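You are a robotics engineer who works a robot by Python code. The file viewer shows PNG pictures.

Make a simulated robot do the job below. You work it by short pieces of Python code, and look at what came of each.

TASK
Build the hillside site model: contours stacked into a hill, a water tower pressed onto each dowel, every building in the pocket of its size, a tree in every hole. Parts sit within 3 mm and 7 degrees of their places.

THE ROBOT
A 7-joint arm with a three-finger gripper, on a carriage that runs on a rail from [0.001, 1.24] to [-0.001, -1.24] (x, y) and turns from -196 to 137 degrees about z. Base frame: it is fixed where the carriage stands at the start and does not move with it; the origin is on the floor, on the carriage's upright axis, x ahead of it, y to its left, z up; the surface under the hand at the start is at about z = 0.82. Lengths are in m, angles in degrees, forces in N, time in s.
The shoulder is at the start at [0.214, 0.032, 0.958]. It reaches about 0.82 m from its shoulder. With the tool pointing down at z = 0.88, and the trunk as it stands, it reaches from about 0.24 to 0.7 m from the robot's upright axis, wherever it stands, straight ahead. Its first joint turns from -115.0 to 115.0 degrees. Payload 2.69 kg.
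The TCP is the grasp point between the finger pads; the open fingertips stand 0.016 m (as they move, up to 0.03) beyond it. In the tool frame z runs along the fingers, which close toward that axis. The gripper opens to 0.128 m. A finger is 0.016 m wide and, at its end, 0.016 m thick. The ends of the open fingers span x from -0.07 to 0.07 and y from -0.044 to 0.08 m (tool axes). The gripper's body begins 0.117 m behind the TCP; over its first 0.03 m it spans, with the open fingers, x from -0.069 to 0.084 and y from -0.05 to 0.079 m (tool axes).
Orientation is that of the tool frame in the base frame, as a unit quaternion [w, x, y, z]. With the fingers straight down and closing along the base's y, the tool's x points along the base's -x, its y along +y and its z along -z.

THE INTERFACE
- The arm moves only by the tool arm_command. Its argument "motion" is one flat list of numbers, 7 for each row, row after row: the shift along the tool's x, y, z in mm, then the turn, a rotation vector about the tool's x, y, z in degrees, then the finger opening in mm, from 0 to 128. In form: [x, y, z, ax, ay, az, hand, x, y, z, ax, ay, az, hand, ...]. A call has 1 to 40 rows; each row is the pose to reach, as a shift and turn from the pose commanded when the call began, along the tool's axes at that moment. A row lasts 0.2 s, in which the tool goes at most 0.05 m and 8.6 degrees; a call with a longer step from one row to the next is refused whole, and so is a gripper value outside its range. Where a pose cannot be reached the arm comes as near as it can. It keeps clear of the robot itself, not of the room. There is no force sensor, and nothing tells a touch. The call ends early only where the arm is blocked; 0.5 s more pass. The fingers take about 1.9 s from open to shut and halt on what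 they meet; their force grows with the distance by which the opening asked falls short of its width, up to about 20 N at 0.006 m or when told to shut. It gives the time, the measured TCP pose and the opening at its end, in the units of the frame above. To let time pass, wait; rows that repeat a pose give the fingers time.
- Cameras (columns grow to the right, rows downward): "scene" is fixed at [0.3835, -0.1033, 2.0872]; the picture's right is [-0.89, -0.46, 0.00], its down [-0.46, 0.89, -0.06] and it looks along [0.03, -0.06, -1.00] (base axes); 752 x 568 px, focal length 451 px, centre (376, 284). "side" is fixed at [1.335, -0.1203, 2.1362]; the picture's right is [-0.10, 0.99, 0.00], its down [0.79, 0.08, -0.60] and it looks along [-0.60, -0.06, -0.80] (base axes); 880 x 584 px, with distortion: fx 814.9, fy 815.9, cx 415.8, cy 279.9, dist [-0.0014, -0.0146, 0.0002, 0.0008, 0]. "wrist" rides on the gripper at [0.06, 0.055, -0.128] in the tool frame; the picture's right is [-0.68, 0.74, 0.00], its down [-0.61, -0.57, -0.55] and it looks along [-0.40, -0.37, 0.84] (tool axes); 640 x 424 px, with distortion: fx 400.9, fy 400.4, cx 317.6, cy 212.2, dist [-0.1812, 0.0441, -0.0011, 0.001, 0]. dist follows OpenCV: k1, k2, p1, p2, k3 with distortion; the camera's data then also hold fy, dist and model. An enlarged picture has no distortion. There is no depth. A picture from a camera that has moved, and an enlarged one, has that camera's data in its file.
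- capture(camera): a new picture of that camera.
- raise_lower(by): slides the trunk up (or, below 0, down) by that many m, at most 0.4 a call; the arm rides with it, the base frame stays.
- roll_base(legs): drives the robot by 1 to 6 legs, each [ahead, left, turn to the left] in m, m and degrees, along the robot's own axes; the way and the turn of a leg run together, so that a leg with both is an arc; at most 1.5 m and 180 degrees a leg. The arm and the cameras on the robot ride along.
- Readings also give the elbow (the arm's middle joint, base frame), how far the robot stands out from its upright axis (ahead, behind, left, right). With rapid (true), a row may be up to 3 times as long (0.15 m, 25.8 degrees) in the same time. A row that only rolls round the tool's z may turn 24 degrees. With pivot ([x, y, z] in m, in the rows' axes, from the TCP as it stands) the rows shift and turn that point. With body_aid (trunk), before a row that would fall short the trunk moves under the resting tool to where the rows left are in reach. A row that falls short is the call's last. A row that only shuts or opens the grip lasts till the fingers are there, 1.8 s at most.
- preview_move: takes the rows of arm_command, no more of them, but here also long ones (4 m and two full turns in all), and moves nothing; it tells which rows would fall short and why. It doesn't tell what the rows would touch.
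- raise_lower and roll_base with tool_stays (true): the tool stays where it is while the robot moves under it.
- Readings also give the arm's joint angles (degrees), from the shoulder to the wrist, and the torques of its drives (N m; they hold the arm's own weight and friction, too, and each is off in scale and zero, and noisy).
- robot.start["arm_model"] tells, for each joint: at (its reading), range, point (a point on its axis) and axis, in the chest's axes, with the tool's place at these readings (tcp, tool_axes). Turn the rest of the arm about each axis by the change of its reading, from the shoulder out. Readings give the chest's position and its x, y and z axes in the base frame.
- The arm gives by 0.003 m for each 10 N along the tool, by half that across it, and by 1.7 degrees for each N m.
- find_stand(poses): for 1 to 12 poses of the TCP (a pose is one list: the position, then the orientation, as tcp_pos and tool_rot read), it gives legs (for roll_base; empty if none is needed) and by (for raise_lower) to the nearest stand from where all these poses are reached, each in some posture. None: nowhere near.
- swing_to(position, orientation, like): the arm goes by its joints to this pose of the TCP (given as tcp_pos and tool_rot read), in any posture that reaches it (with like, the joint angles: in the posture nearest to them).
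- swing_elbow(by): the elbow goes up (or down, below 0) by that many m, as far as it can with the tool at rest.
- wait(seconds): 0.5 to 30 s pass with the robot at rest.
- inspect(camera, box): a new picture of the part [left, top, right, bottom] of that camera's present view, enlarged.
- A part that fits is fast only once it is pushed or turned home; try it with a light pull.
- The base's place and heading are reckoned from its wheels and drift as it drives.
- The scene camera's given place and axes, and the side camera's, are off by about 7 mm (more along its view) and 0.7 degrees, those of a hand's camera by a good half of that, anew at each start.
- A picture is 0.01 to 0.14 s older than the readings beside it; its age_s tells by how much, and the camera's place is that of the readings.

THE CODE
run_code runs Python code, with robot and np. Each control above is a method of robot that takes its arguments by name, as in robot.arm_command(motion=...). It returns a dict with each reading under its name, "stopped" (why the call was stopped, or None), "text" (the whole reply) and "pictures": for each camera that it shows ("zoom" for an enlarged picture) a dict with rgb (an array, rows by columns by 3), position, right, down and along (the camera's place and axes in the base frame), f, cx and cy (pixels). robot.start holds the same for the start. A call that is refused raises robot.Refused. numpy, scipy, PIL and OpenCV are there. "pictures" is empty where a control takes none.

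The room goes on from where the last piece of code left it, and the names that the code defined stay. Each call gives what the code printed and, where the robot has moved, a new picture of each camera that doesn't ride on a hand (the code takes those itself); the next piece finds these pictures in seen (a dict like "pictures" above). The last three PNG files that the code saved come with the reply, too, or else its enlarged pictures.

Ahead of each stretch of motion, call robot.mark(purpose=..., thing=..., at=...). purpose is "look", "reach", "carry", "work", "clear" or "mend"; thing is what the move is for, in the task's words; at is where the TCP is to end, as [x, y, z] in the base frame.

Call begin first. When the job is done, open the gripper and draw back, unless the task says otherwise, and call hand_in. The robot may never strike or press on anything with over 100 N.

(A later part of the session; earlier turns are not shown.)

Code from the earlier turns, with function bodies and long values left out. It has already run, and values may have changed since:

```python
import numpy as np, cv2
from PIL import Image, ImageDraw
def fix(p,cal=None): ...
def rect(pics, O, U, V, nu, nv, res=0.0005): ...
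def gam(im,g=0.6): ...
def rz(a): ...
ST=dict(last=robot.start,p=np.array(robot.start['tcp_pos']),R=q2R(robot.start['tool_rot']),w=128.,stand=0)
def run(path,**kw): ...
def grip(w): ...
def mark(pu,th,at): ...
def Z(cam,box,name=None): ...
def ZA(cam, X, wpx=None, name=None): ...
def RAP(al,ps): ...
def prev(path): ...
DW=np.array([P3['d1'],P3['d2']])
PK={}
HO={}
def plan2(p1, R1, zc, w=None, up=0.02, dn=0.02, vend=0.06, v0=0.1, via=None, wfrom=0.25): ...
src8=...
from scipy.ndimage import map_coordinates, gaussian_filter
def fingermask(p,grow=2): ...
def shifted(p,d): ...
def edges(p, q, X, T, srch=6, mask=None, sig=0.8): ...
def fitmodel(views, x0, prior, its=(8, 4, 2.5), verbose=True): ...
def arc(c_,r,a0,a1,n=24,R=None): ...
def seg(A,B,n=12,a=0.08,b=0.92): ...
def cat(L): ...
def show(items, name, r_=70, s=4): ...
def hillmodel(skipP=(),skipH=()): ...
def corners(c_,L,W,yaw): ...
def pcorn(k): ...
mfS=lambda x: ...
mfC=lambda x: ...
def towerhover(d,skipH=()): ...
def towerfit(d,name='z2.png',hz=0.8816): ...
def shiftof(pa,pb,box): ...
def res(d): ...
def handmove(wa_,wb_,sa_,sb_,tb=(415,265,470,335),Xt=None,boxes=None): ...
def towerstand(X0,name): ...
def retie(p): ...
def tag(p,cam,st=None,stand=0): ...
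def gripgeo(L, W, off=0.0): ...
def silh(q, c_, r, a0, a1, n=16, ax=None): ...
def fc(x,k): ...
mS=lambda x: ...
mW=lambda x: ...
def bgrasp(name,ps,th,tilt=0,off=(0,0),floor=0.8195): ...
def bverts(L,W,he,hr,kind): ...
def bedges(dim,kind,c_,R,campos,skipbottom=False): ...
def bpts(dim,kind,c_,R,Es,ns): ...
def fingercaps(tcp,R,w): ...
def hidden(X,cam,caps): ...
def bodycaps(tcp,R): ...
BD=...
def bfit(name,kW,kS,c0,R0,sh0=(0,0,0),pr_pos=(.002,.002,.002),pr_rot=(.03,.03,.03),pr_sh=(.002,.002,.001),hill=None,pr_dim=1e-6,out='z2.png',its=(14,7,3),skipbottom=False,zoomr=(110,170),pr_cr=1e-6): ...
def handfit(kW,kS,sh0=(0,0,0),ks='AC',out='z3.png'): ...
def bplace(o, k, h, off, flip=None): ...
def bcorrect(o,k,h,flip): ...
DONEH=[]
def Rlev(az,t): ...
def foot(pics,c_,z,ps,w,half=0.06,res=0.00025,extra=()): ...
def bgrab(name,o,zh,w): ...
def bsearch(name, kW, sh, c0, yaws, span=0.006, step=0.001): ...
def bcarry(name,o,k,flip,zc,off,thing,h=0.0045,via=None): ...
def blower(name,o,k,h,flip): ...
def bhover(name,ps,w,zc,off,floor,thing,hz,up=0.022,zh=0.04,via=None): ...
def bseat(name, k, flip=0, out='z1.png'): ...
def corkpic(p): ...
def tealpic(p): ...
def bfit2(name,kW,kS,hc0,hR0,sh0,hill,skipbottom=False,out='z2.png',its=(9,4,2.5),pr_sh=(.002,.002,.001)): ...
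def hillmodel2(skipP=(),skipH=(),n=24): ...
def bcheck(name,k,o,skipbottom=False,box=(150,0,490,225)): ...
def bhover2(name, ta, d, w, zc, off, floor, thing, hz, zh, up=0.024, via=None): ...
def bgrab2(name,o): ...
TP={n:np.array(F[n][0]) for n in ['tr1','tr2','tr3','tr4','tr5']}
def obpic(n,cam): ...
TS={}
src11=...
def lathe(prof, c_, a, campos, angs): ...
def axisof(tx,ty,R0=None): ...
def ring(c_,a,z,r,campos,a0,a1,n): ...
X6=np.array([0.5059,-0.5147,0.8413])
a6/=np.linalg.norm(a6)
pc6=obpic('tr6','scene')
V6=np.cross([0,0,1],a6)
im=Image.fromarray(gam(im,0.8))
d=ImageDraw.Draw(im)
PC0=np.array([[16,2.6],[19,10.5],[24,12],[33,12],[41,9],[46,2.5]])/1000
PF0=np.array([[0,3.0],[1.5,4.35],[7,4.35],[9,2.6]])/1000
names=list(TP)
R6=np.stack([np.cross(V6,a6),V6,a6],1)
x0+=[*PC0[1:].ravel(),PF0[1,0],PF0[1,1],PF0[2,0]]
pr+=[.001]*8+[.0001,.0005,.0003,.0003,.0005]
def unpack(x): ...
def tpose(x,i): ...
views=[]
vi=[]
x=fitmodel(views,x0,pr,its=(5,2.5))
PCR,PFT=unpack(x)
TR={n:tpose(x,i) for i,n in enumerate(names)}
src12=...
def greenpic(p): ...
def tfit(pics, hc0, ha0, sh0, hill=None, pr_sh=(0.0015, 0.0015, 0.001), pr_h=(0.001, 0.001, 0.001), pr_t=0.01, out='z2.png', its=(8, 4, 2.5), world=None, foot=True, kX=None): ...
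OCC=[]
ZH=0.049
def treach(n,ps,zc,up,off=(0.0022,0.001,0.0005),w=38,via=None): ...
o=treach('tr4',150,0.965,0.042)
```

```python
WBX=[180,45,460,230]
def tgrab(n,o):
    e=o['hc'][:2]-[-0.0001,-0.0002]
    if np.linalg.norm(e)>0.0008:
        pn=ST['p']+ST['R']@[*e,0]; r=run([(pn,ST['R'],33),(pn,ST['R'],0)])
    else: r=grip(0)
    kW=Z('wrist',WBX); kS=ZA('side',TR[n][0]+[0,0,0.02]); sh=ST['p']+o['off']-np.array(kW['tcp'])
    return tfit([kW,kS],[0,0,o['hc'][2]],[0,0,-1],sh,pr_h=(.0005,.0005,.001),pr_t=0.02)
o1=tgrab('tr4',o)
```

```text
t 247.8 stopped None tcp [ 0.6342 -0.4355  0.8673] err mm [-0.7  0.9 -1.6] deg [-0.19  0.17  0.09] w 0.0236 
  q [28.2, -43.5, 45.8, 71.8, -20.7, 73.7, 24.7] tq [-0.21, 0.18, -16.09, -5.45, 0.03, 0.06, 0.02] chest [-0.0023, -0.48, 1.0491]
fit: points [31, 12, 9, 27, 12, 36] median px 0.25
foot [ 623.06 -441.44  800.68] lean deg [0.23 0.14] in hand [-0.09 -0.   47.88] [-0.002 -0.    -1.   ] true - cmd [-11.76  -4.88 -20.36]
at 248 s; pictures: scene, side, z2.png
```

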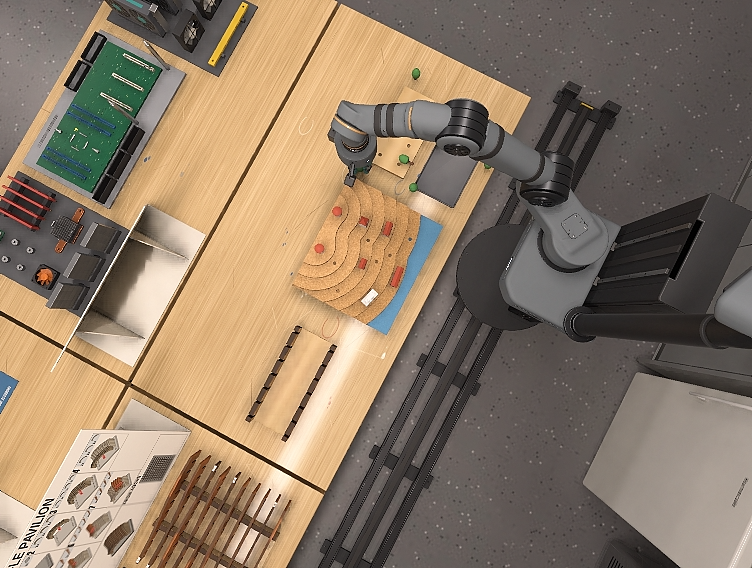

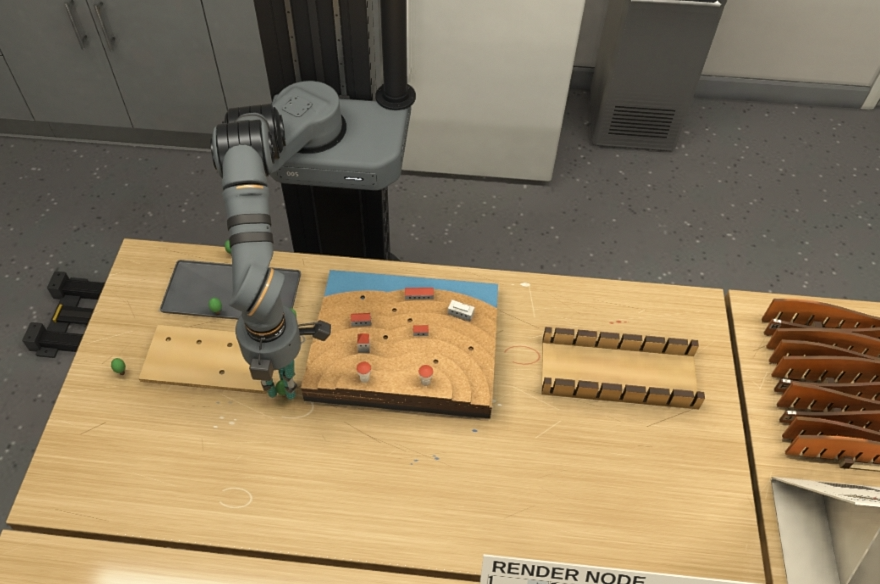

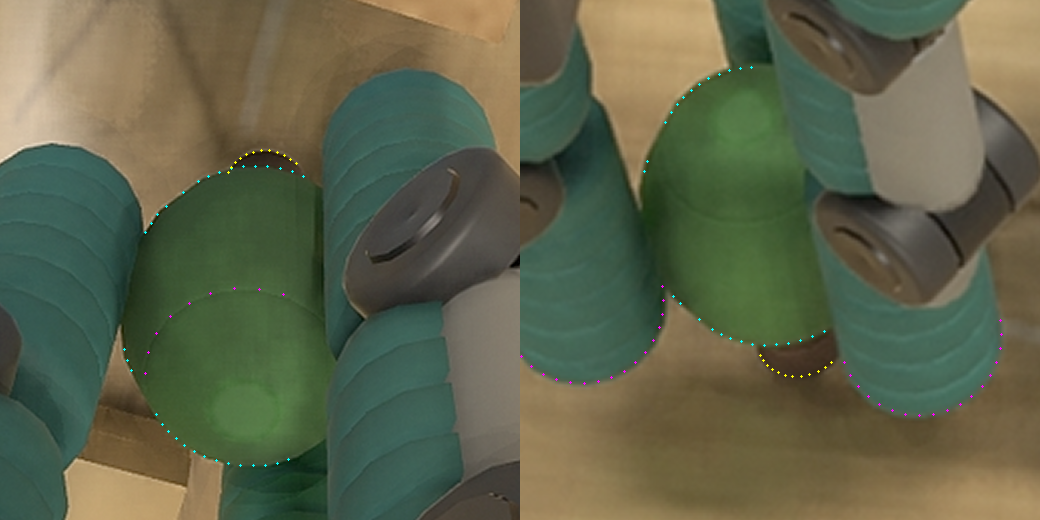

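```python
exec(src8[src8.index('def fitmodel'):src8.index('def arc')].replace("o.append(((pj(cf(x),mf(x)[0][k])-e)*n).sum(1)/1.0)","o.append(rob(((pj(cf(x),mf(x)[0][k])-e)*n).sum(1)))").replace(",loss='cauchy',f_scale=1.0",""))
def rob(r): return np.sign(r)*np.sqrt(np.log1p(r*r))
def holemodel(n=36): return cat([arc(HO[k],0.00475,0,350,n) for k in HO if k not in DONEH])
def occupied():
    L=[]
    for n,k in (('Blong',1),('Bwhite',2),('Bmed',3),('Bsmall',4),('Btall',5)):
        dim=BD[n][0]; u=rz(PK[k]['yaw'])[:,0]*max(dim[0]/2-dim[1]/3,0.001)
        L+=[(PK[k]['c']+[0,0,z_]-u,PK[k]['c']+[0,0,z_]+u,dim[1]*0.65) for z_ in np.arange(0.004,dim[3]-0.008,0.008)]
    L+=[(HO[k]+[0,0,0.018],HO[k]+[0,0,0.03],0.013) for k in DONEH]+[(np.array([*DW[d][:2],0.89]),np.array([*DW[d][:2],0.917]),0.014) for d in (0,1)]
    return L
def tcheck(k,o,foot=True):
    global OCC; OCC=occupied()
    kW=Z('wrist',WBX); kS=ZA('side',HO[k]+[0,0,0.02]); kX=Z('wrist',[0,0,640,424]); sh=ST['p']+o['off']-np.array(kW['tcp'])
    n=tfit([kW,kS],o['hc'],o['ha'],sh,hill=holemodel(),pr_h=(.0003,.0003,.0007),pr_t=0.005,kX=kX,foot=foot); print('foot - hole',np.round((n['c']-HO[k])*1000,2)); return n
def tcarry(o,k,ps,zc,off=(0.0018,-0.0004,0.0006),h=0.005,via=None):
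    Rg=RAP(0,ps); hp=HO[k]+[0,0,h]-Rg@o['hc']+off; pth=plan2(hp,Rg,zc,up=0.02,dn=0.03,vend=0.07,via=via); t_=prev(pth); print(len(pth),t_)
    if 'every row is in reach' not in t_: return None
    mark('carry','tree',hp-[0,0,h+0.0055]); r=run(pth); o=dict(o); o['off']=-np.array(off)
    return tcheck(k,o)
o2=tcarry(o1,6,150,1.005)
```

```text
15 every row is in reach
t 251.2 stopped None tcp [ 0.5664 -0.1639  0.9288] err mm [-0.9  0.7 -0.5] deg [0.25 0.05 0.09] w 0.0236 
  q [2.2, -44.7, 48.9, 50.5, -29.0, 96.5, 43.2] tq [0.3, -0.28, -17.21, -5.4, 0.06, -0.06, 0.07] chest [-0.0023, -0.48, 1.049]
fit: points [31, 12, 9, 17, 33, 17, 37, 126] median px 0.3
foot [ 565.93 -164.21  881.19] lean deg [-0.03 -0.39] in hand [-0.2   0.05 47.74] [-0.    -0.002 -1.   ] true - cmd [-1.58  0.24 -0.36]
foot - hole [0.32 0.08 5.37]
at 251 s; pictures: scene, side, z2.png
```

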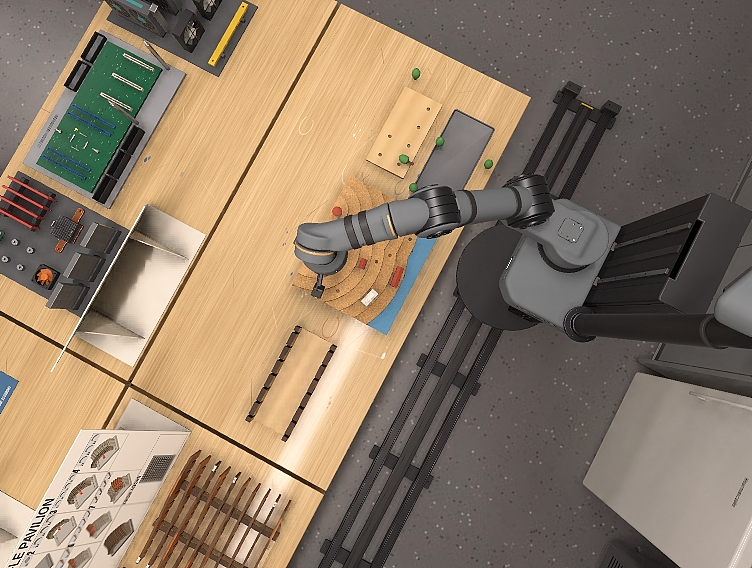

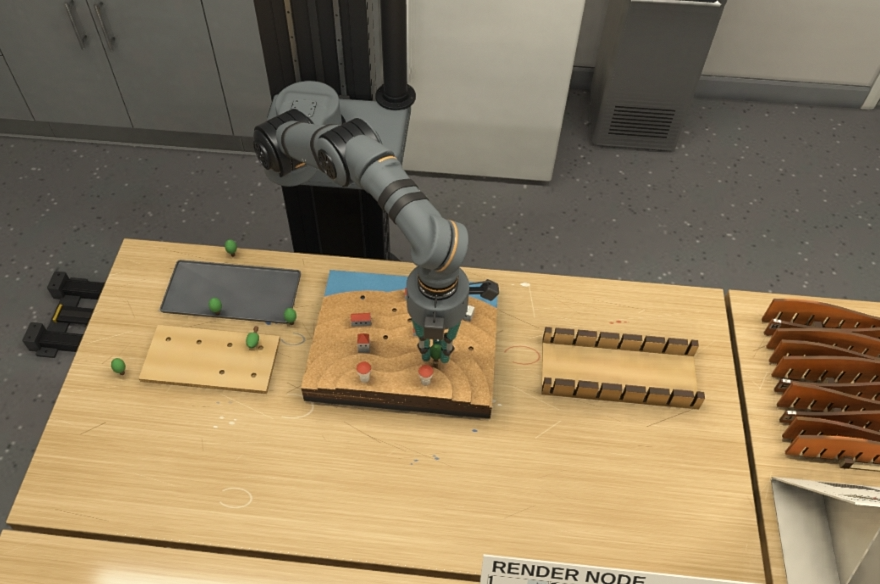

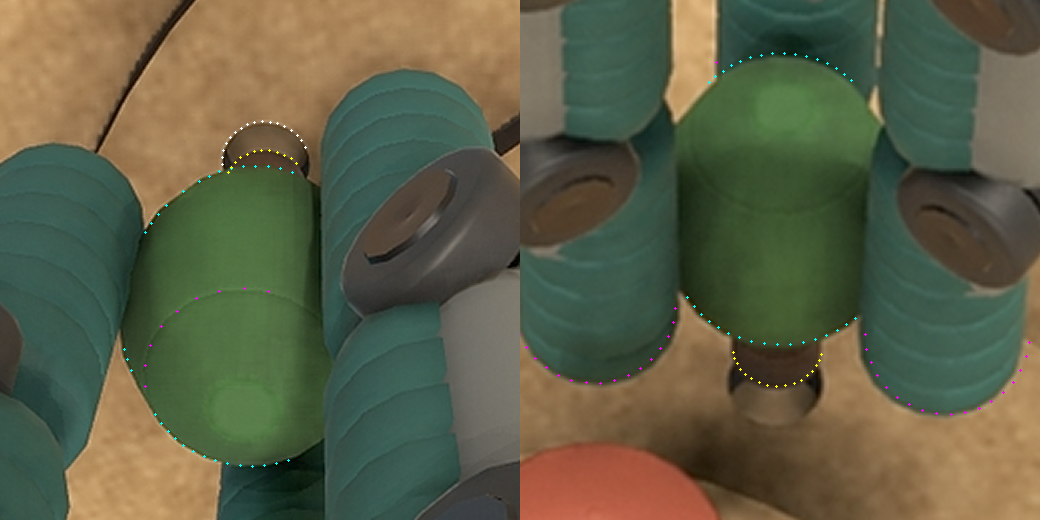

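```python
def tlower(o,k,h=-0.0066):
    d=HO[k]+[0,0,h]-o['c']; pn=ST['p']+d; dz=-d[2]; print(d*1000)
    hs=[dz-0.002]+list(np.linspace(dz-0.005,0,4)); r=run([(pn+[0,0,h_],ST['R'],0) for h_ in hs]); return tcheck(k,o,False)
o3=tlower(o2,6)
```

```text
[ -0.3226  -0.0826 -11.9707]
t 252.4 stopped None tcp [ 0.5649 -0.1656  0.9184] err mm [-2.1 -0.9  1.1] deg [0.25 0.05 0.09] w 0.0236 
  q [3.5, -46.3, 49.7, 51.5, -27.9, 94.0, 44.5] tq [0.2, -0.19, -15.19, -4.39, 0.14, 0.07, 0.06] chest [-0.0025, -0.4801, 1.0491]
fit: points [31, 9, 7, 33, 37, 126] median px 0.31
foot [ 565.32 -164.5   870.79] lean deg [ 0.03 -0.31] in hand [-0.15  0.16 47.41] [ 0.001 -0.001 -1.   ] true - cmd [-1.81 -0.06  0.88]
foot - hole [-0.28 -0.21 -5.03]
at 252 s; pictures: scene, side, z2.png
```

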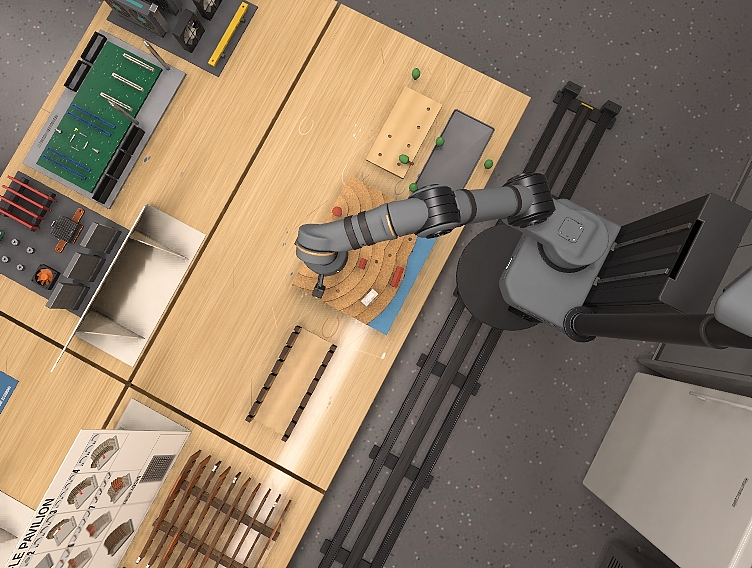

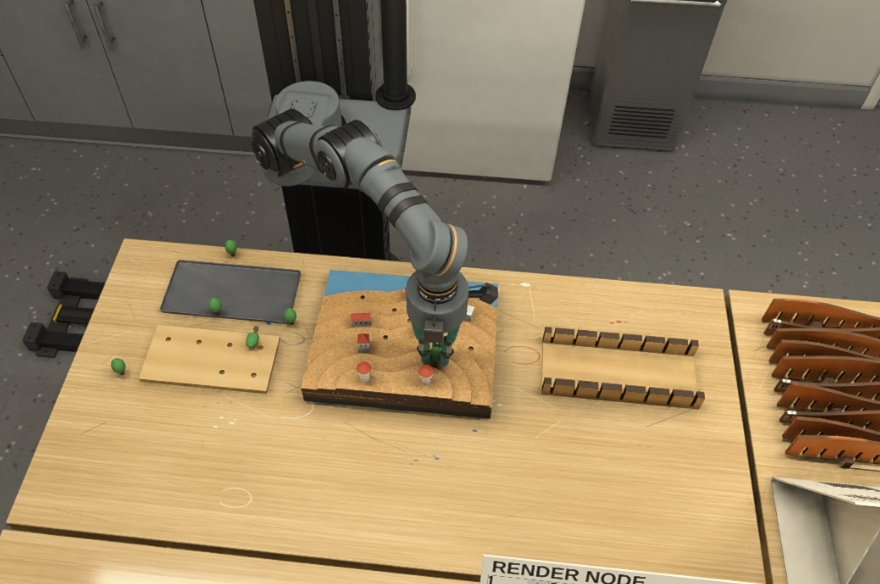

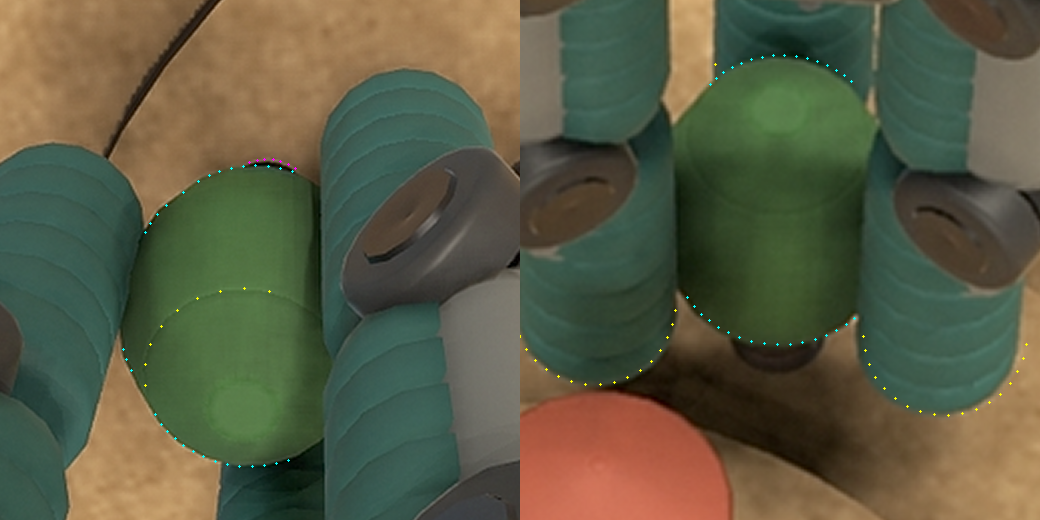

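```python
def tstand(k,out='z1.png'):
    c0=HO[k]-[0,0,0.006]; views=[]; pose=lambda x:(x[:3],axisof(x[3],x[4]))
    for cam in ('side','scene'):
        p=ZA(cam,c0+[0,0,0.025]); q=fix(p); views.append((greenpic(p),(lambda q:lambda x:q)(q),(lambda q:lambda x:cat([lathe(PCR,*pose(x),q['position'],np.arange(0,360,8.))]))(q),None))
        views.append((p,(lambda q:lambda x:q)(q),(lambda q:lambda x:ring(*pose(x),PCR[4,0],PCR[4,1],q['position'],-90,90,14))(q),None))
    x=fitmodel(views,[*c0,0,0],[.0003,.0003,.002,.06,.06],its=(8,4,2.5))
    show([(views[i][0],views[i][1](x),c0+[0,0,0.025],[views[i][2](x)[0],views[i+1][2](x)[0]]) for i in (0,2)],out,(80,50),2); print('hole',k,'seat error mm',np.round((x[:3]-c0)*1000,2),'lean deg',np.round(np.degrees(x[3:]),2)); return x
mark('clear','tree',ST['p']+[0,0,0.035]); grip(36); DONEH.append(6)
WBX=[180,45,460,230]; src12=src12.replace("Z('wrist',[190,30,450,202])","Z('wrist',WBX)"); exec(src12)
o=treach('tr3',150,0.985,0.034,w=36)
x=tstand(6)
```

```text
t 253.4 stopped None tcp [ 0.5659 -0.1658  0.9163] err mm [-1.1 -1.1 -1. ] deg [-0.06 -0.22 -0.02] w 0.0363 
  q [3.5, -46.6, 49.7, 51.8, -28.3, 93.7, 45.0] tq [-0.49, 0.17, -17.03, -5.76, -0.03, 0.07, -0.01] chest [-0.0024, -0.48, 1.049]
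15 every row is in reach
t 256.7 stopped None tcp [ 0.4765 -0.4531  0.8693] err mm [-0.9  0.1  0.5] deg [-0.16  0.28 -0.02] w 0.0363 
  q [50.8, -75.9, 27.2, 107.6, -14.1, 53.0, 41.2] tq [0.28, -0.38, -12.56, -4.37, 0.11, -0.04, 0.05] chest [-0.001, -0.4809, 1.0493]
fit: points [48, 15, 16, 44, 17, 38] median px 0.27
foot [ 475.41 -453.98  819.48] lean deg [ 0.03 -0.01] in hand [ 0.38  0.17 49.01] [ 0.001 -0.005 -1.   ] true - cmd [-1.58 -0.99 -0.3 ]
fit: points [45, 13, 45, 14] median px 0.42
hole 6 seat error mm [-0.33  0.46 -0.38] lean deg [ 0.29 -2.18]
at 257 s; pictures: scene, side, z2.png, z1.png
```

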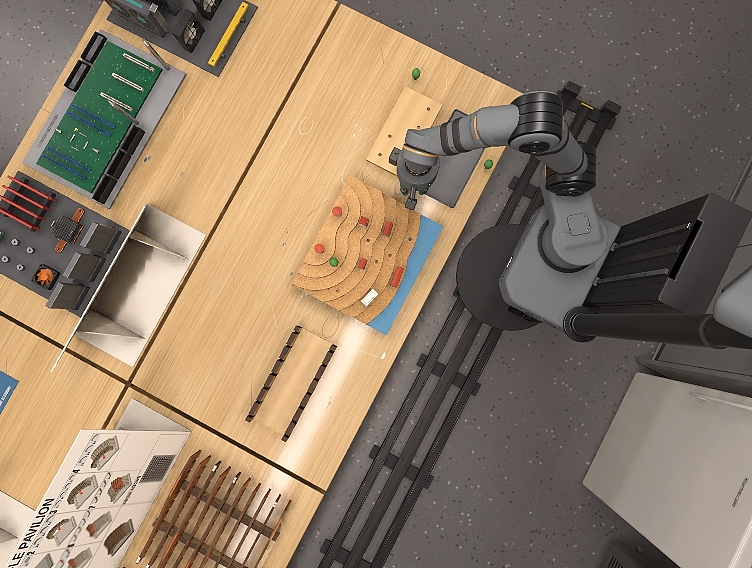

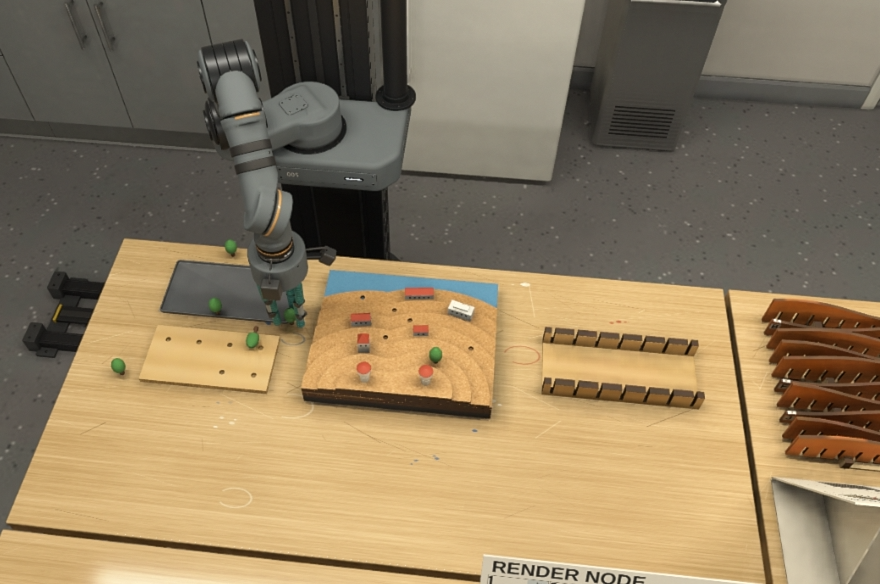

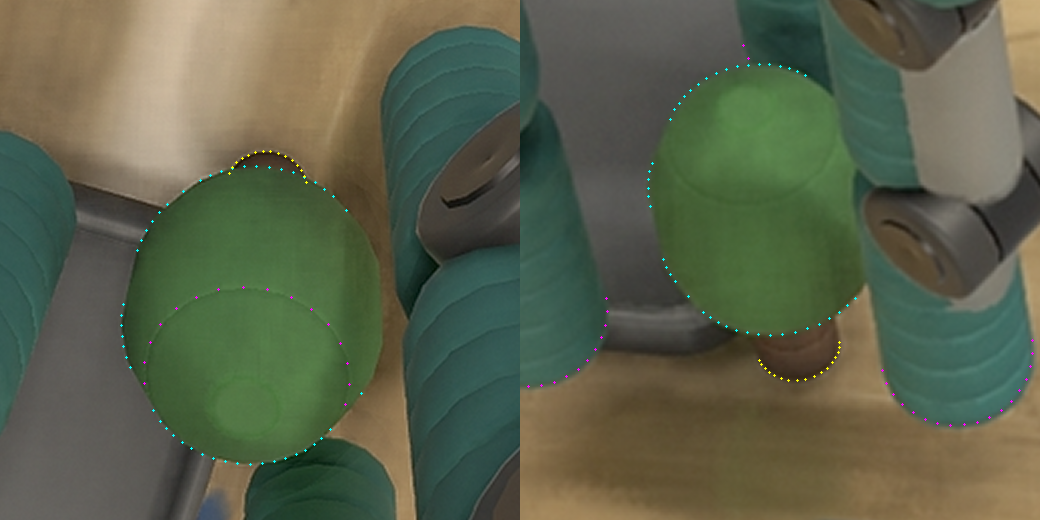

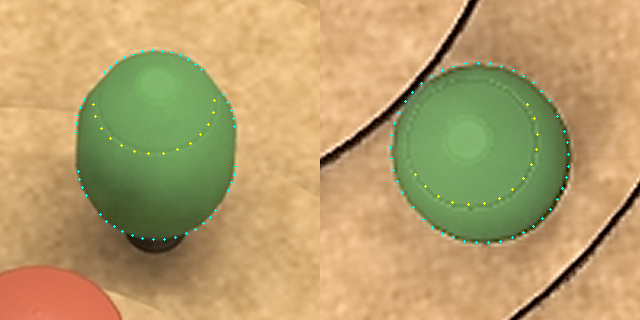

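```python
o1=tgrab('tr3',o)
if abs(ST['last']['gripper_width']-0.0237)<0.0008 and np.linalg.norm(o1['hc'][:2])<0.001:
    o2=tcarry(o1,5,150,0.975,off=(0.0015,-0.0005,0.0004))
```

```text
t 257.5 stopped None tcp [ 0.4765 -0.453   0.8696] err mm [-0.9  0.2  0.8] deg [-0.05  0.25 -0.02] w 0.0234 
  q [50.8, -76.0, 27.1, 107.6, -14.1, 53.0, 41.2] tq [-0.37, 0.12, -12.26, -4.7, 0.01, 0.04, 0.02] chest [-0.0011, -0.4808, 1.0493]
fit: points [31, 13, 9, 26, 13, 36] median px 0.26
foot [ 475.36 -454.15  819.45] lean deg [ 0.23 -0.19] in hand [-0.06 -0.09 48.73] [-0.003 -0.005 -1.   ] true - cmd [-1.92 -0.78 -0.62]
15 every row is in reach
t 261.0 stopped None tcp [ 0.5248 -0.1022  0.9175] err mm [-0.3  0.6 -0.2] deg [-0.05  0.25 -0.02] w 0.0234 
  q [-3.6, -46.4, 51.1, 49.3, -28.9, 95.7, 51.2] tq [0.26, -0.28, -17.42, -5.39, 0.07, -0.07, 0.02] chest [-0.0009, -0.4798, 1.0508]
fit: points [31, 13, 9, 18, 32, 17, 37, 36] median px 0.47
foot [ 523.25 -102.55  868.85] lean deg [-0.01 -0.22] in hand [-0.22  0.11 48.38] [ 0.001 -0.006 -1.   ] true - cmd [-1.89  0.37 -0.47]
foot - hole [-0.32 -0.09  5.28]
at 261 s; pictures: scene, side, z2.png
```

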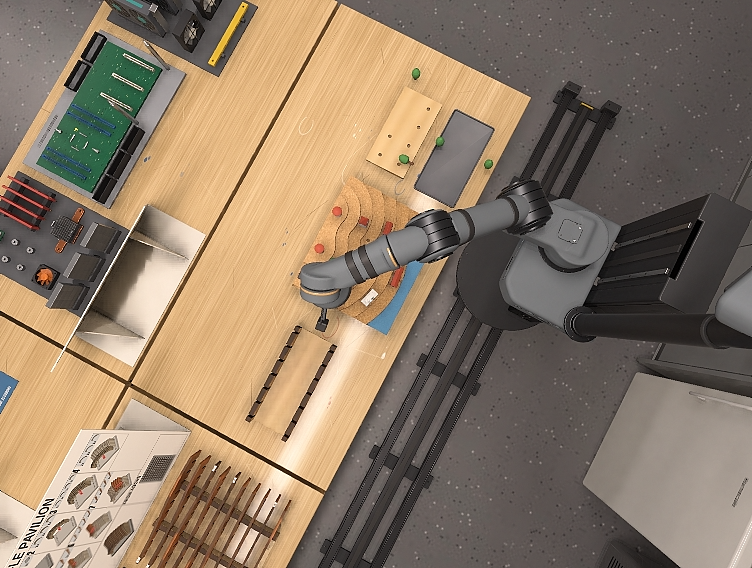

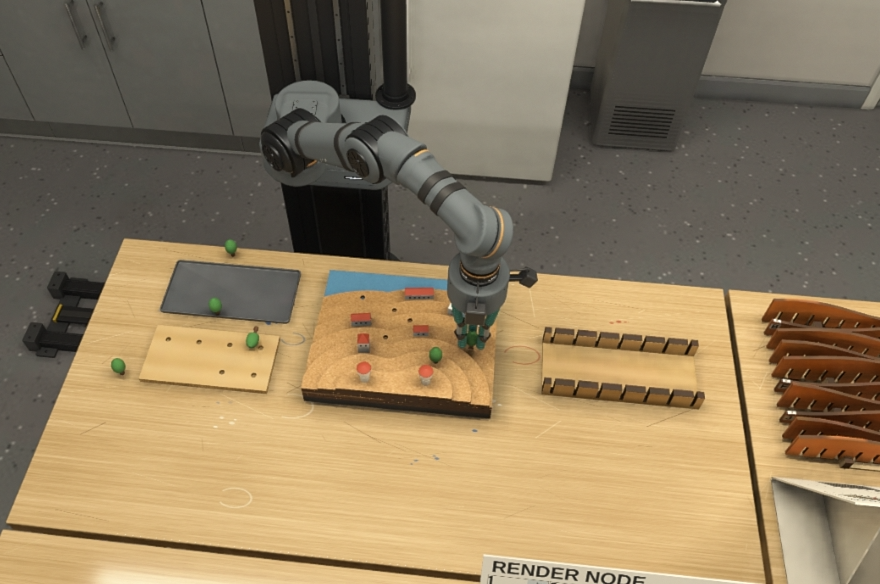

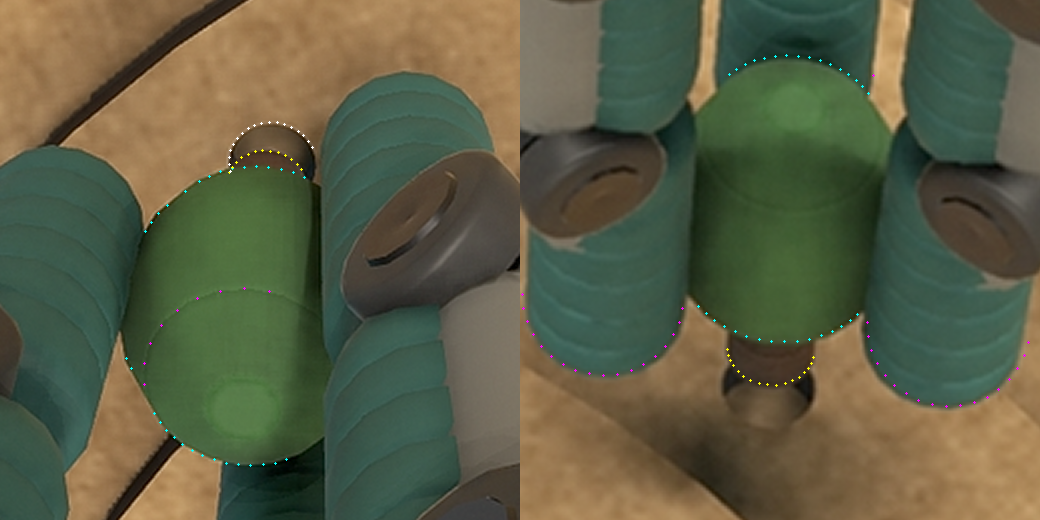

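```python
o2['c']=o2['c']-[0.0002,0.0002,0]
o3=tlower(o2,5,-0.006)
```

```text
[  0.5235   0.2892 -11.2778]
t 262.3 stopped None tcp [ 0.5236 -0.1025  0.9058] err mm [-2.   0.1 -0.6] deg [-0.08  0.14 -0.02] w 0.0234 
  q [-2.5, -47.8, 52.0, 50.0, -28.0, 93.5, 52.3] tq [0.01, 0.13, -17.12, -5.48, 0.15, 0.14, -0.03] chest [-0.0009, -0.4798, 1.0508]
fit: points [31, 9, 8, 32, 37, 36] median px 0.47
foot [ 523.38 -102.36  858.5 ] lean deg [-0.18 -0.01] in hand [-0.22  0.25 48.04] [ 0.003 -0.005 -1.   ] true - cmd [-2.46  0.23  0.11]
foot - hole [-0.2   0.1  -5.07]
at 262 s; pictures: scene, side, z2.png
```

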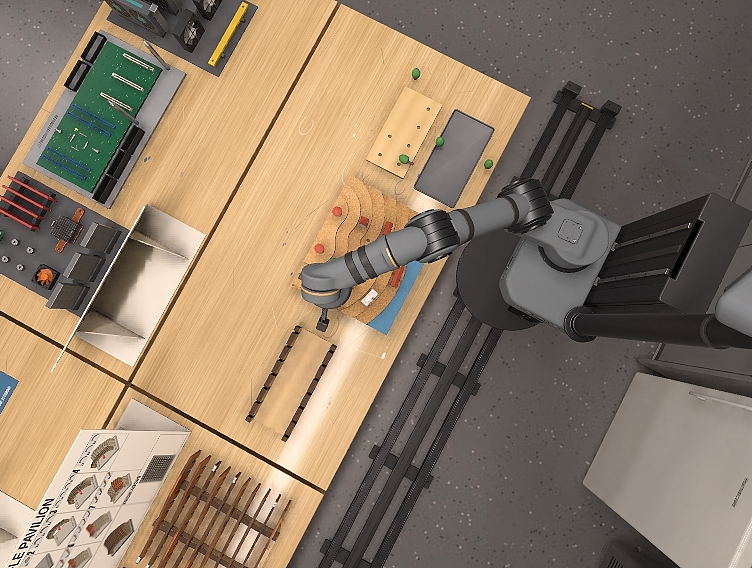

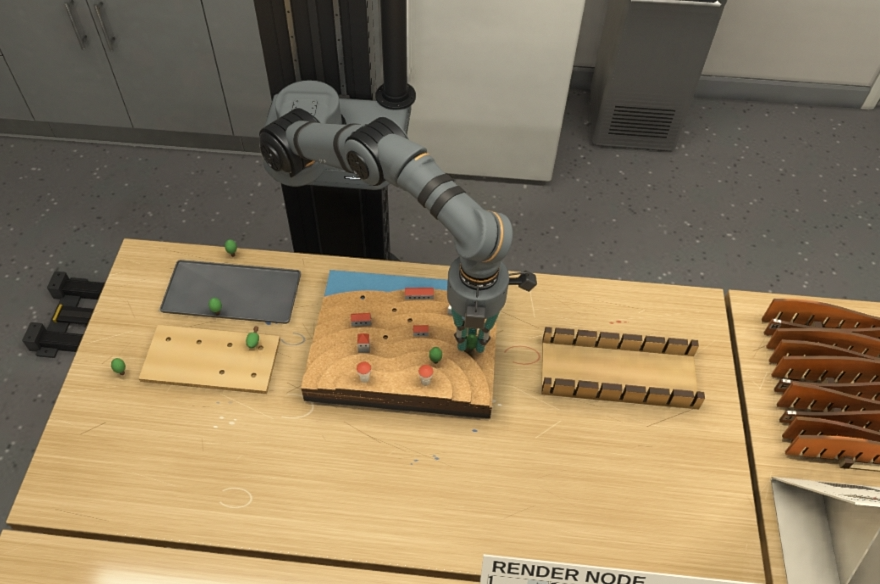

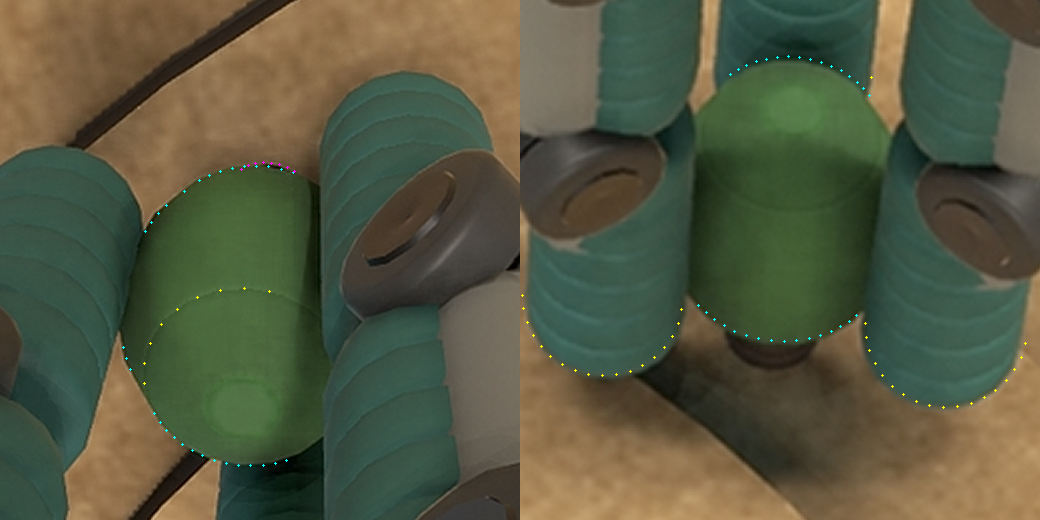

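```python
mark('clear','tree',ST['p']+[0,0,0.035]); grip(36); DONEH.append(5)
o=treach('tr2',160,0.965,0.034,off=(0.002,0.001,0.0004),w=36)
x=tstand(5); x=tstand(6,'z3.png')
```

```text
t 262.9 stopped None tcp [ 0.5235 -0.1025  0.9057] err mm [-2.1  0.1 -0.7] deg [-0.08  0.14 -0.02] w 0.0355 
  q [-2.5, -47.8, 52.0, 50.0, -28.0, 93.5, 52.3] tq [-0.39, 0.29, -17.09, -5.68, 0.0, 0.07, 0.0] chest [-0.0009, -0.4798, 1.0508]
19 every row is in reach
t 267.1 stopped None tcp [ 0.4696 -0.6025  0.8729] err mm [-1.7 -0.6  0.1] deg [ 0.   -0.   -0.04] w 0.0355 
  q [65.9, -69.5, 26.0, 108.8, -13.9, 52.7, 9.7] tq [-0.48, 0.33, -12.09, -4.79, -0.04, 0.06, 0.03] chest [-0.0008, -0.4803, 1.0498]
fit: points [47, 15, 15, 46, 17, 37] median px 0.28
foot [ 469.9  -602.42  824.22] lean deg [-0.08 -0.01] in hand [-0.31  0.59 48.31] [ 0.002 -0.001 -1.   ] true - cmd [-1.83 -0.99 -0.24]
fit: points [45, 13, 45, 14] median px 0.45
hole 5 seat error mm [-0.3   0.62 -0.07] lean deg [ 0.03 -1.33]
fit: points [45, 13, 45, 14] median px 0.47
hole 6 seat error mm [-0.12  0.32 -0.41] lean deg [-0.32 -1.84]
at 267 s; pictures: scene, side, z2.png, z1.png, z3.png
```

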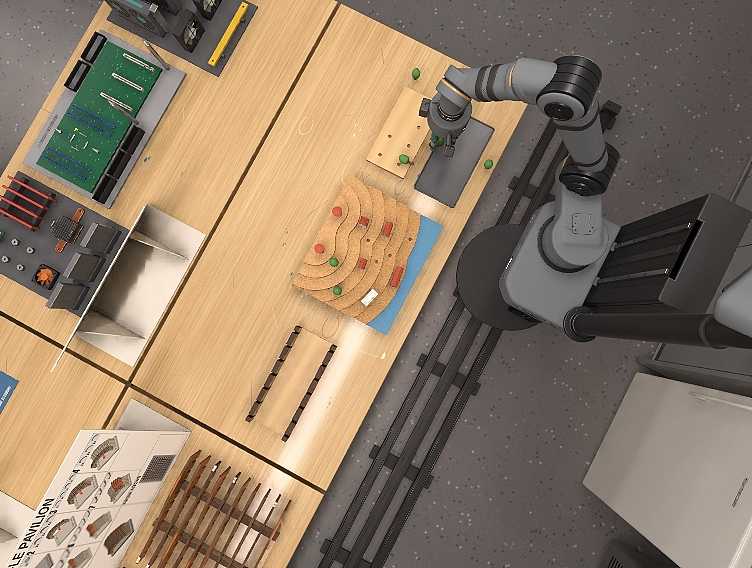

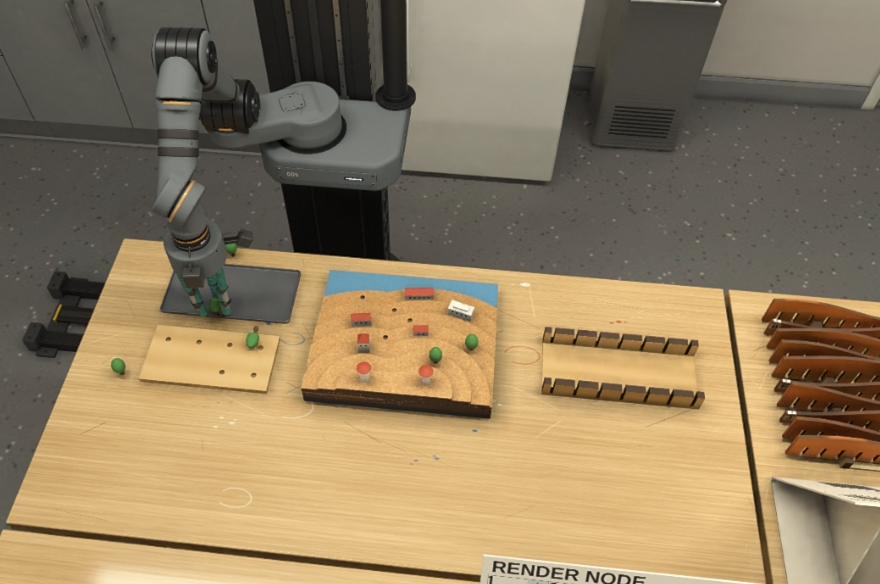

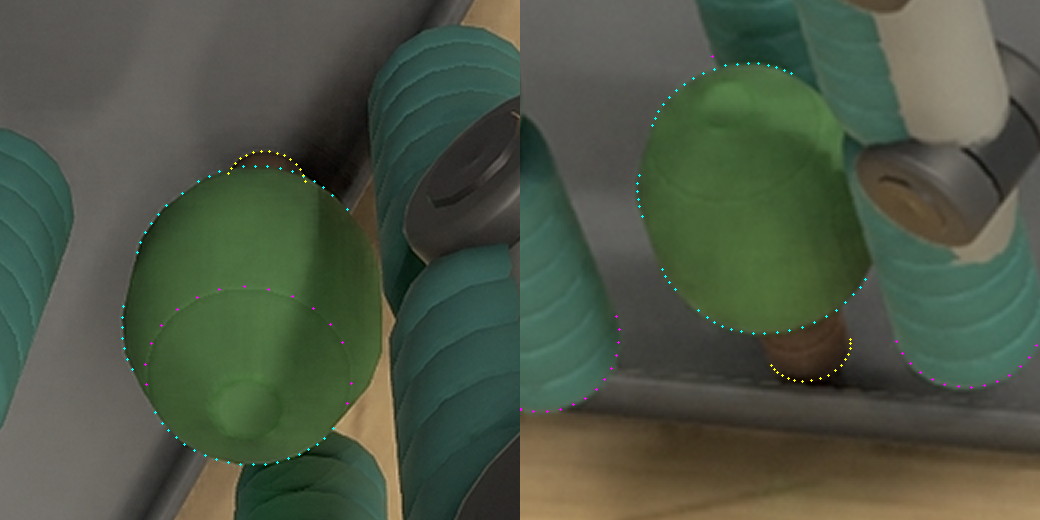

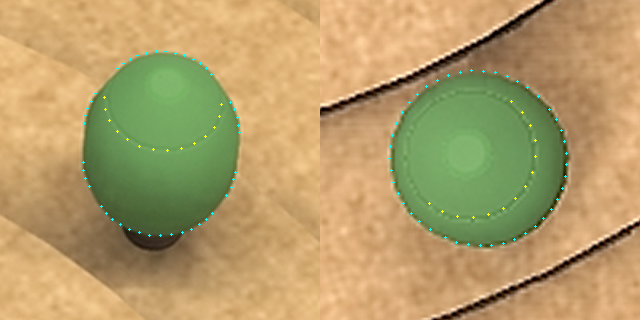

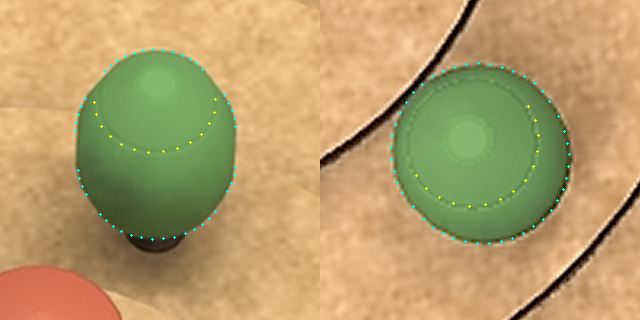

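```python
o1=tgrab('tr2',o)
if abs(ST['last']['gripper_width']-0.0236)<0.0008 and np.linalg.norm(o1['hc'][:2])<0.001:
    o2=tcarry(o1,3,170,0.96,off=(0.002,-0.0004,0.0004))
```

```text
t 268.0 stopped None tcp [ 0.4709 -0.6023  0.8721] err mm [-0.8 -1.1 -0.7] deg [0.02 0.11 0.08] w 0.0234 
  q [65.7, -69.4, 26.1, 108.7, -14.0, 52.8, 9.7] tq [-0.12, 0.05, -12.1, -4.63, 0.03, 0.02, 0.02] chest [-0.0008, -0.4803, 1.0498]
fit: points [31, 13, 9, 26, 15, 36] median px 0.32
foot [ 469.8  -602.84  823.85] lean deg [ 0.19 -0.11] in hand [-0.16 -0.26 48.31] [-0.002 -0.001 -1.   ] true - cmd [-1.92 -1.32 -0.61]
15 every row is in reach
t 271.4 stopped None tcp [ 0.4689 -0.2212  0.9112] err mm [-1.9  1.1 -0.1] deg [-0.01 -0.11 -0.1 ] w 0.0234 
  q [23.0, -73.5, 34.6, 82.5, -20.8, 74.1, 40.1] tq [0.24, -0.35, -14.44, -5.12, 0.09, -0.07, 0.07] chest [-0.0008, -0.4804, 1.05]
fit: points [31, 12, 9, 24, 29, 17, 36, 42] median px 0.46
foot [ 467.87 -222.28  862.74] lean deg [ 0.15 -0.  ] in hand [-0.26 -0.38 48.42] [-0.005  0.    -1.   ] true - cmd [-3.23  0.44 -0.13]
foot - hole [-1.05 -0.12  5.17]
at 271 s; pictures: scene, side, z2.png
```

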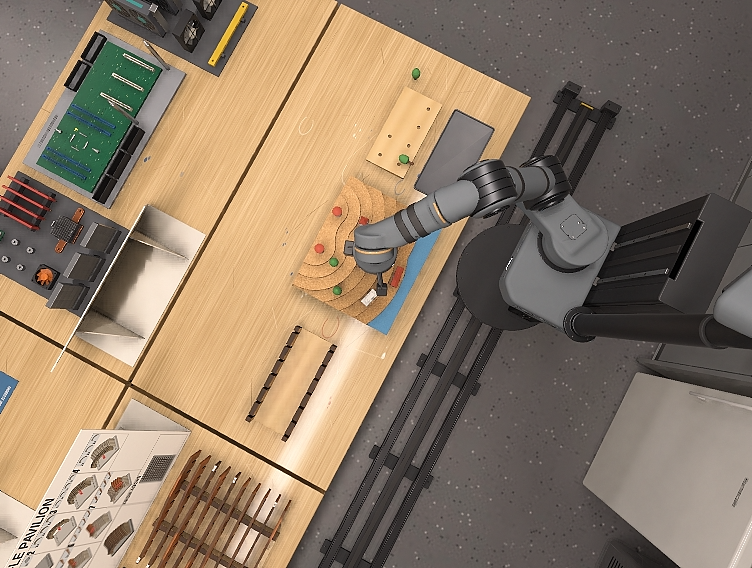

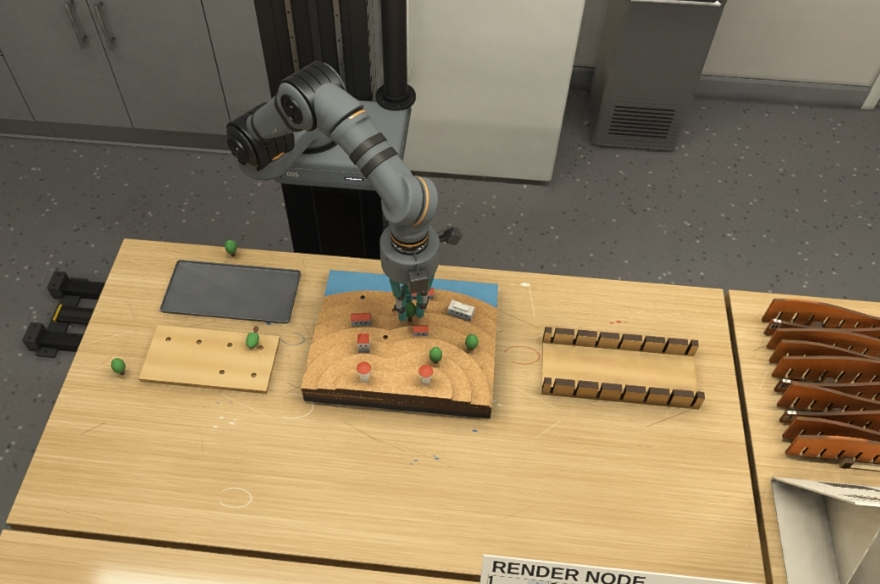

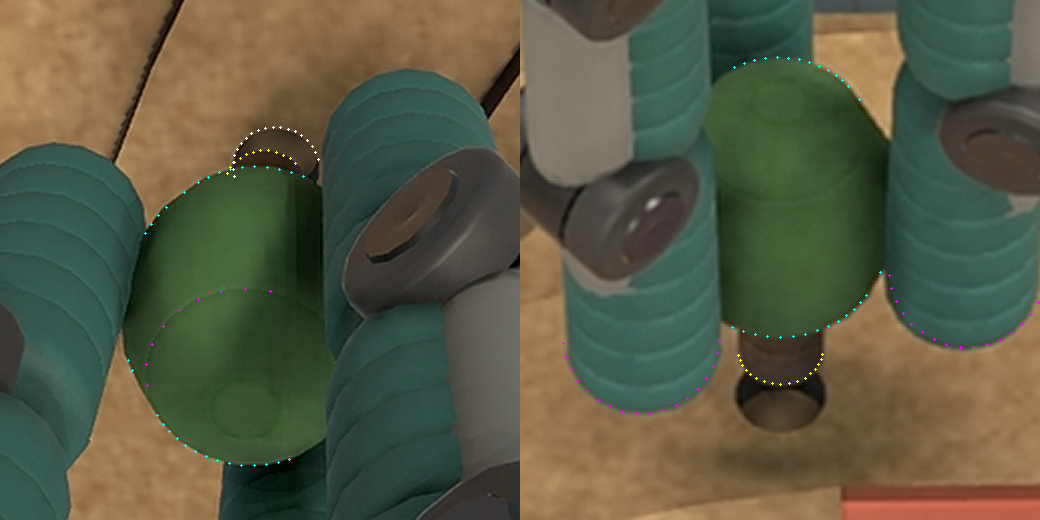

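```python
o2['c']=o2['c']-[0.0002,0.0001,0]
o3=tlower(o2,3,-0.006)
```

```text
[  1.2524   0.224  -11.1679]
t 272.6 stopped None tcp [ 0.4706 -0.2221  0.9003] err mm [-1.5 -0.1  0.2] deg [-0.11  0.01  0.02] w 0.0234 
  q [23.4, -73.6, 35.9, 82.8, -20.1, 72.2, 40.3] tq [-0.18, 0.9, -14.7, -5.82, -0.51, -0.47, 0.05] chest [-0.0011, -0.4804, 1.05]
fit: points [31, 9, 4, 30, 36, 36] median px 0.46
foot [ 469.11 -222.77  851.58] lean deg [ 0.23 -0.06] in hand [-0.21 -0.15 48.28] [-0.005 -0.002 -1.   ] true - cmd [-3.16 -0.47 -0.25]
foot - hole [ 0.18 -0.61 -5.99]
at 273 s; pictures: scene, side, z2.png
```

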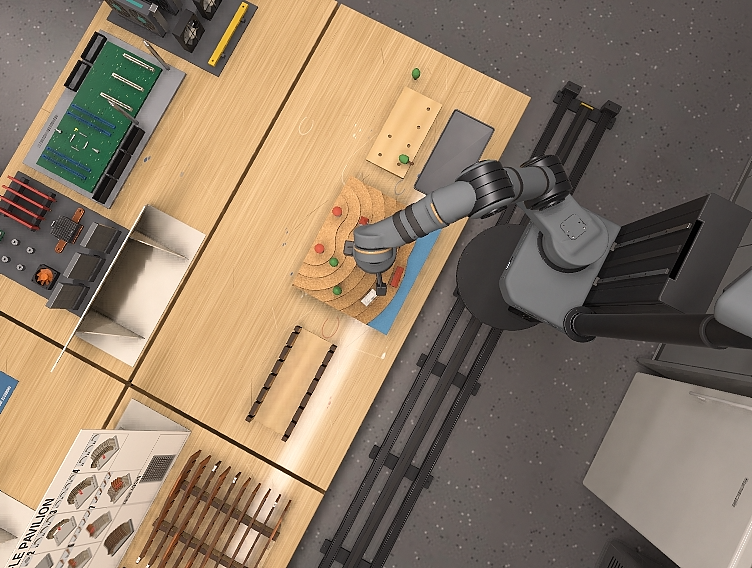

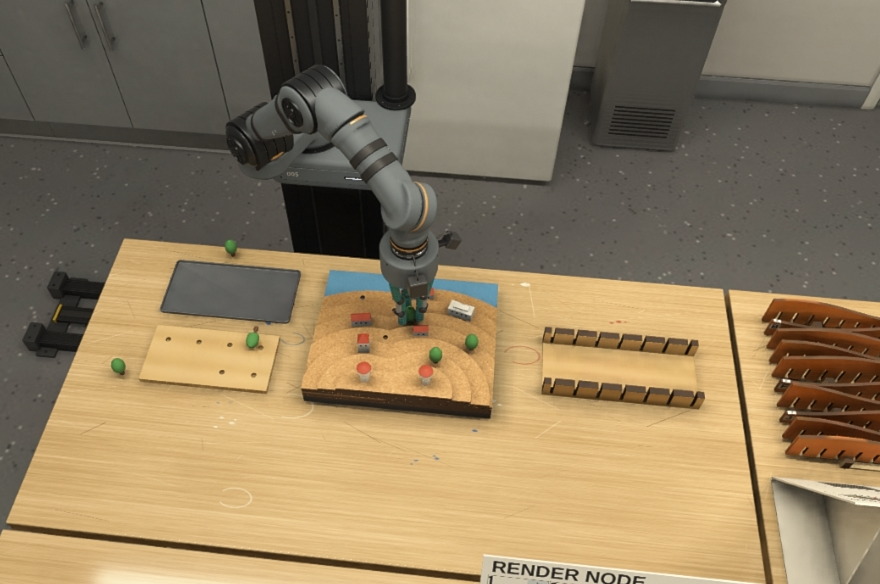

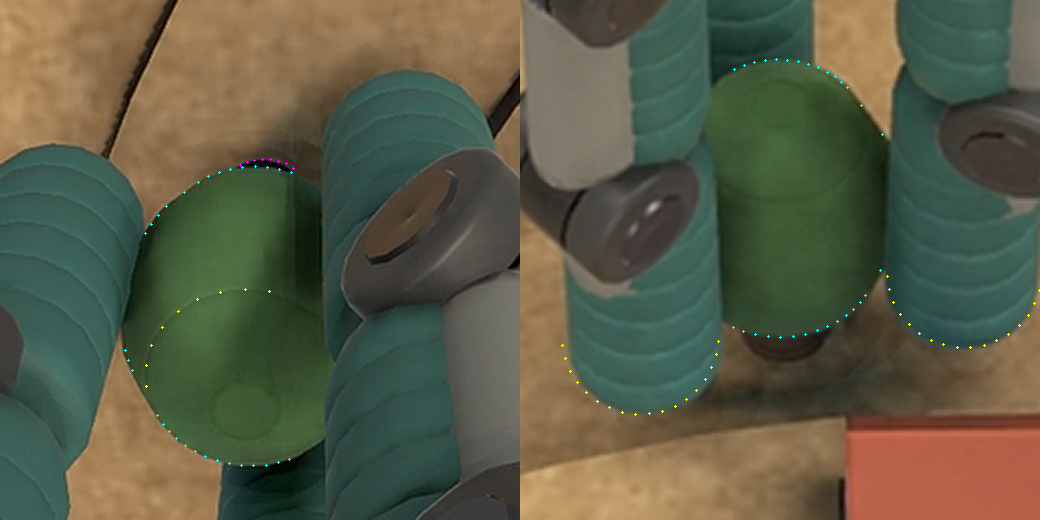

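```python
mark('clear','tree',ST['p']+[0,0,0.035]); grip(35); DONEH.append(3)
o=treach('tr5',165,0.965,0.034,off=(0.0018,0.0012,0.0006),w=36)
x=tstand(3)
```

```text
t 273.2 stopped None tcp [ 0.4711 -0.2228  0.9003] err mm [-1.  -0.8  0.2] deg [-0.11  0.01  0.02] w 0.0342 
  q [23.4, -73.6, 35.9, 82.8, -20.1, 72.3, 40.3] tq [-0.51, -0.12, -14.4, -5.38, -0.06, 0.04, 0.06] chest [-0.0009, -0.4803, 1.05]
20 every row is in reach
t 277.6 stopped None tcp [ 0.6198 -0.748   0.867 ] err mm [-1.4 -0.7 -1.8] deg [-0.11  0.01  0.05] w 0.0359 
  q [47.2, -28.8, 52.2, 58.3, -23.8, 82.4, -27.2] tq [0.31, -0.33, -17.46, -5.22, 0.12, -0.03, 0.05] chest [-0.0013, -0.4807, 1.0494]
fit: points [48, 15, 16, 38, 17, 37] median px 0.47
foot [ 619.82 -748.12  819.9 ] lean deg [0.01 0.13] in hand [-0.83  1.24 47.96] [ 0.001  0.    -1.   ] true - cmd [-2.51 -1.71 -0.97]
fit: points [45, 14, 45, 14] median px 0.32
hole 3 seat error mm [-0.21 -0.57 -0.2 ] lean deg [1.14 0.76]
at 278 s; pictures: scene, side, z2.png, z1.png
```

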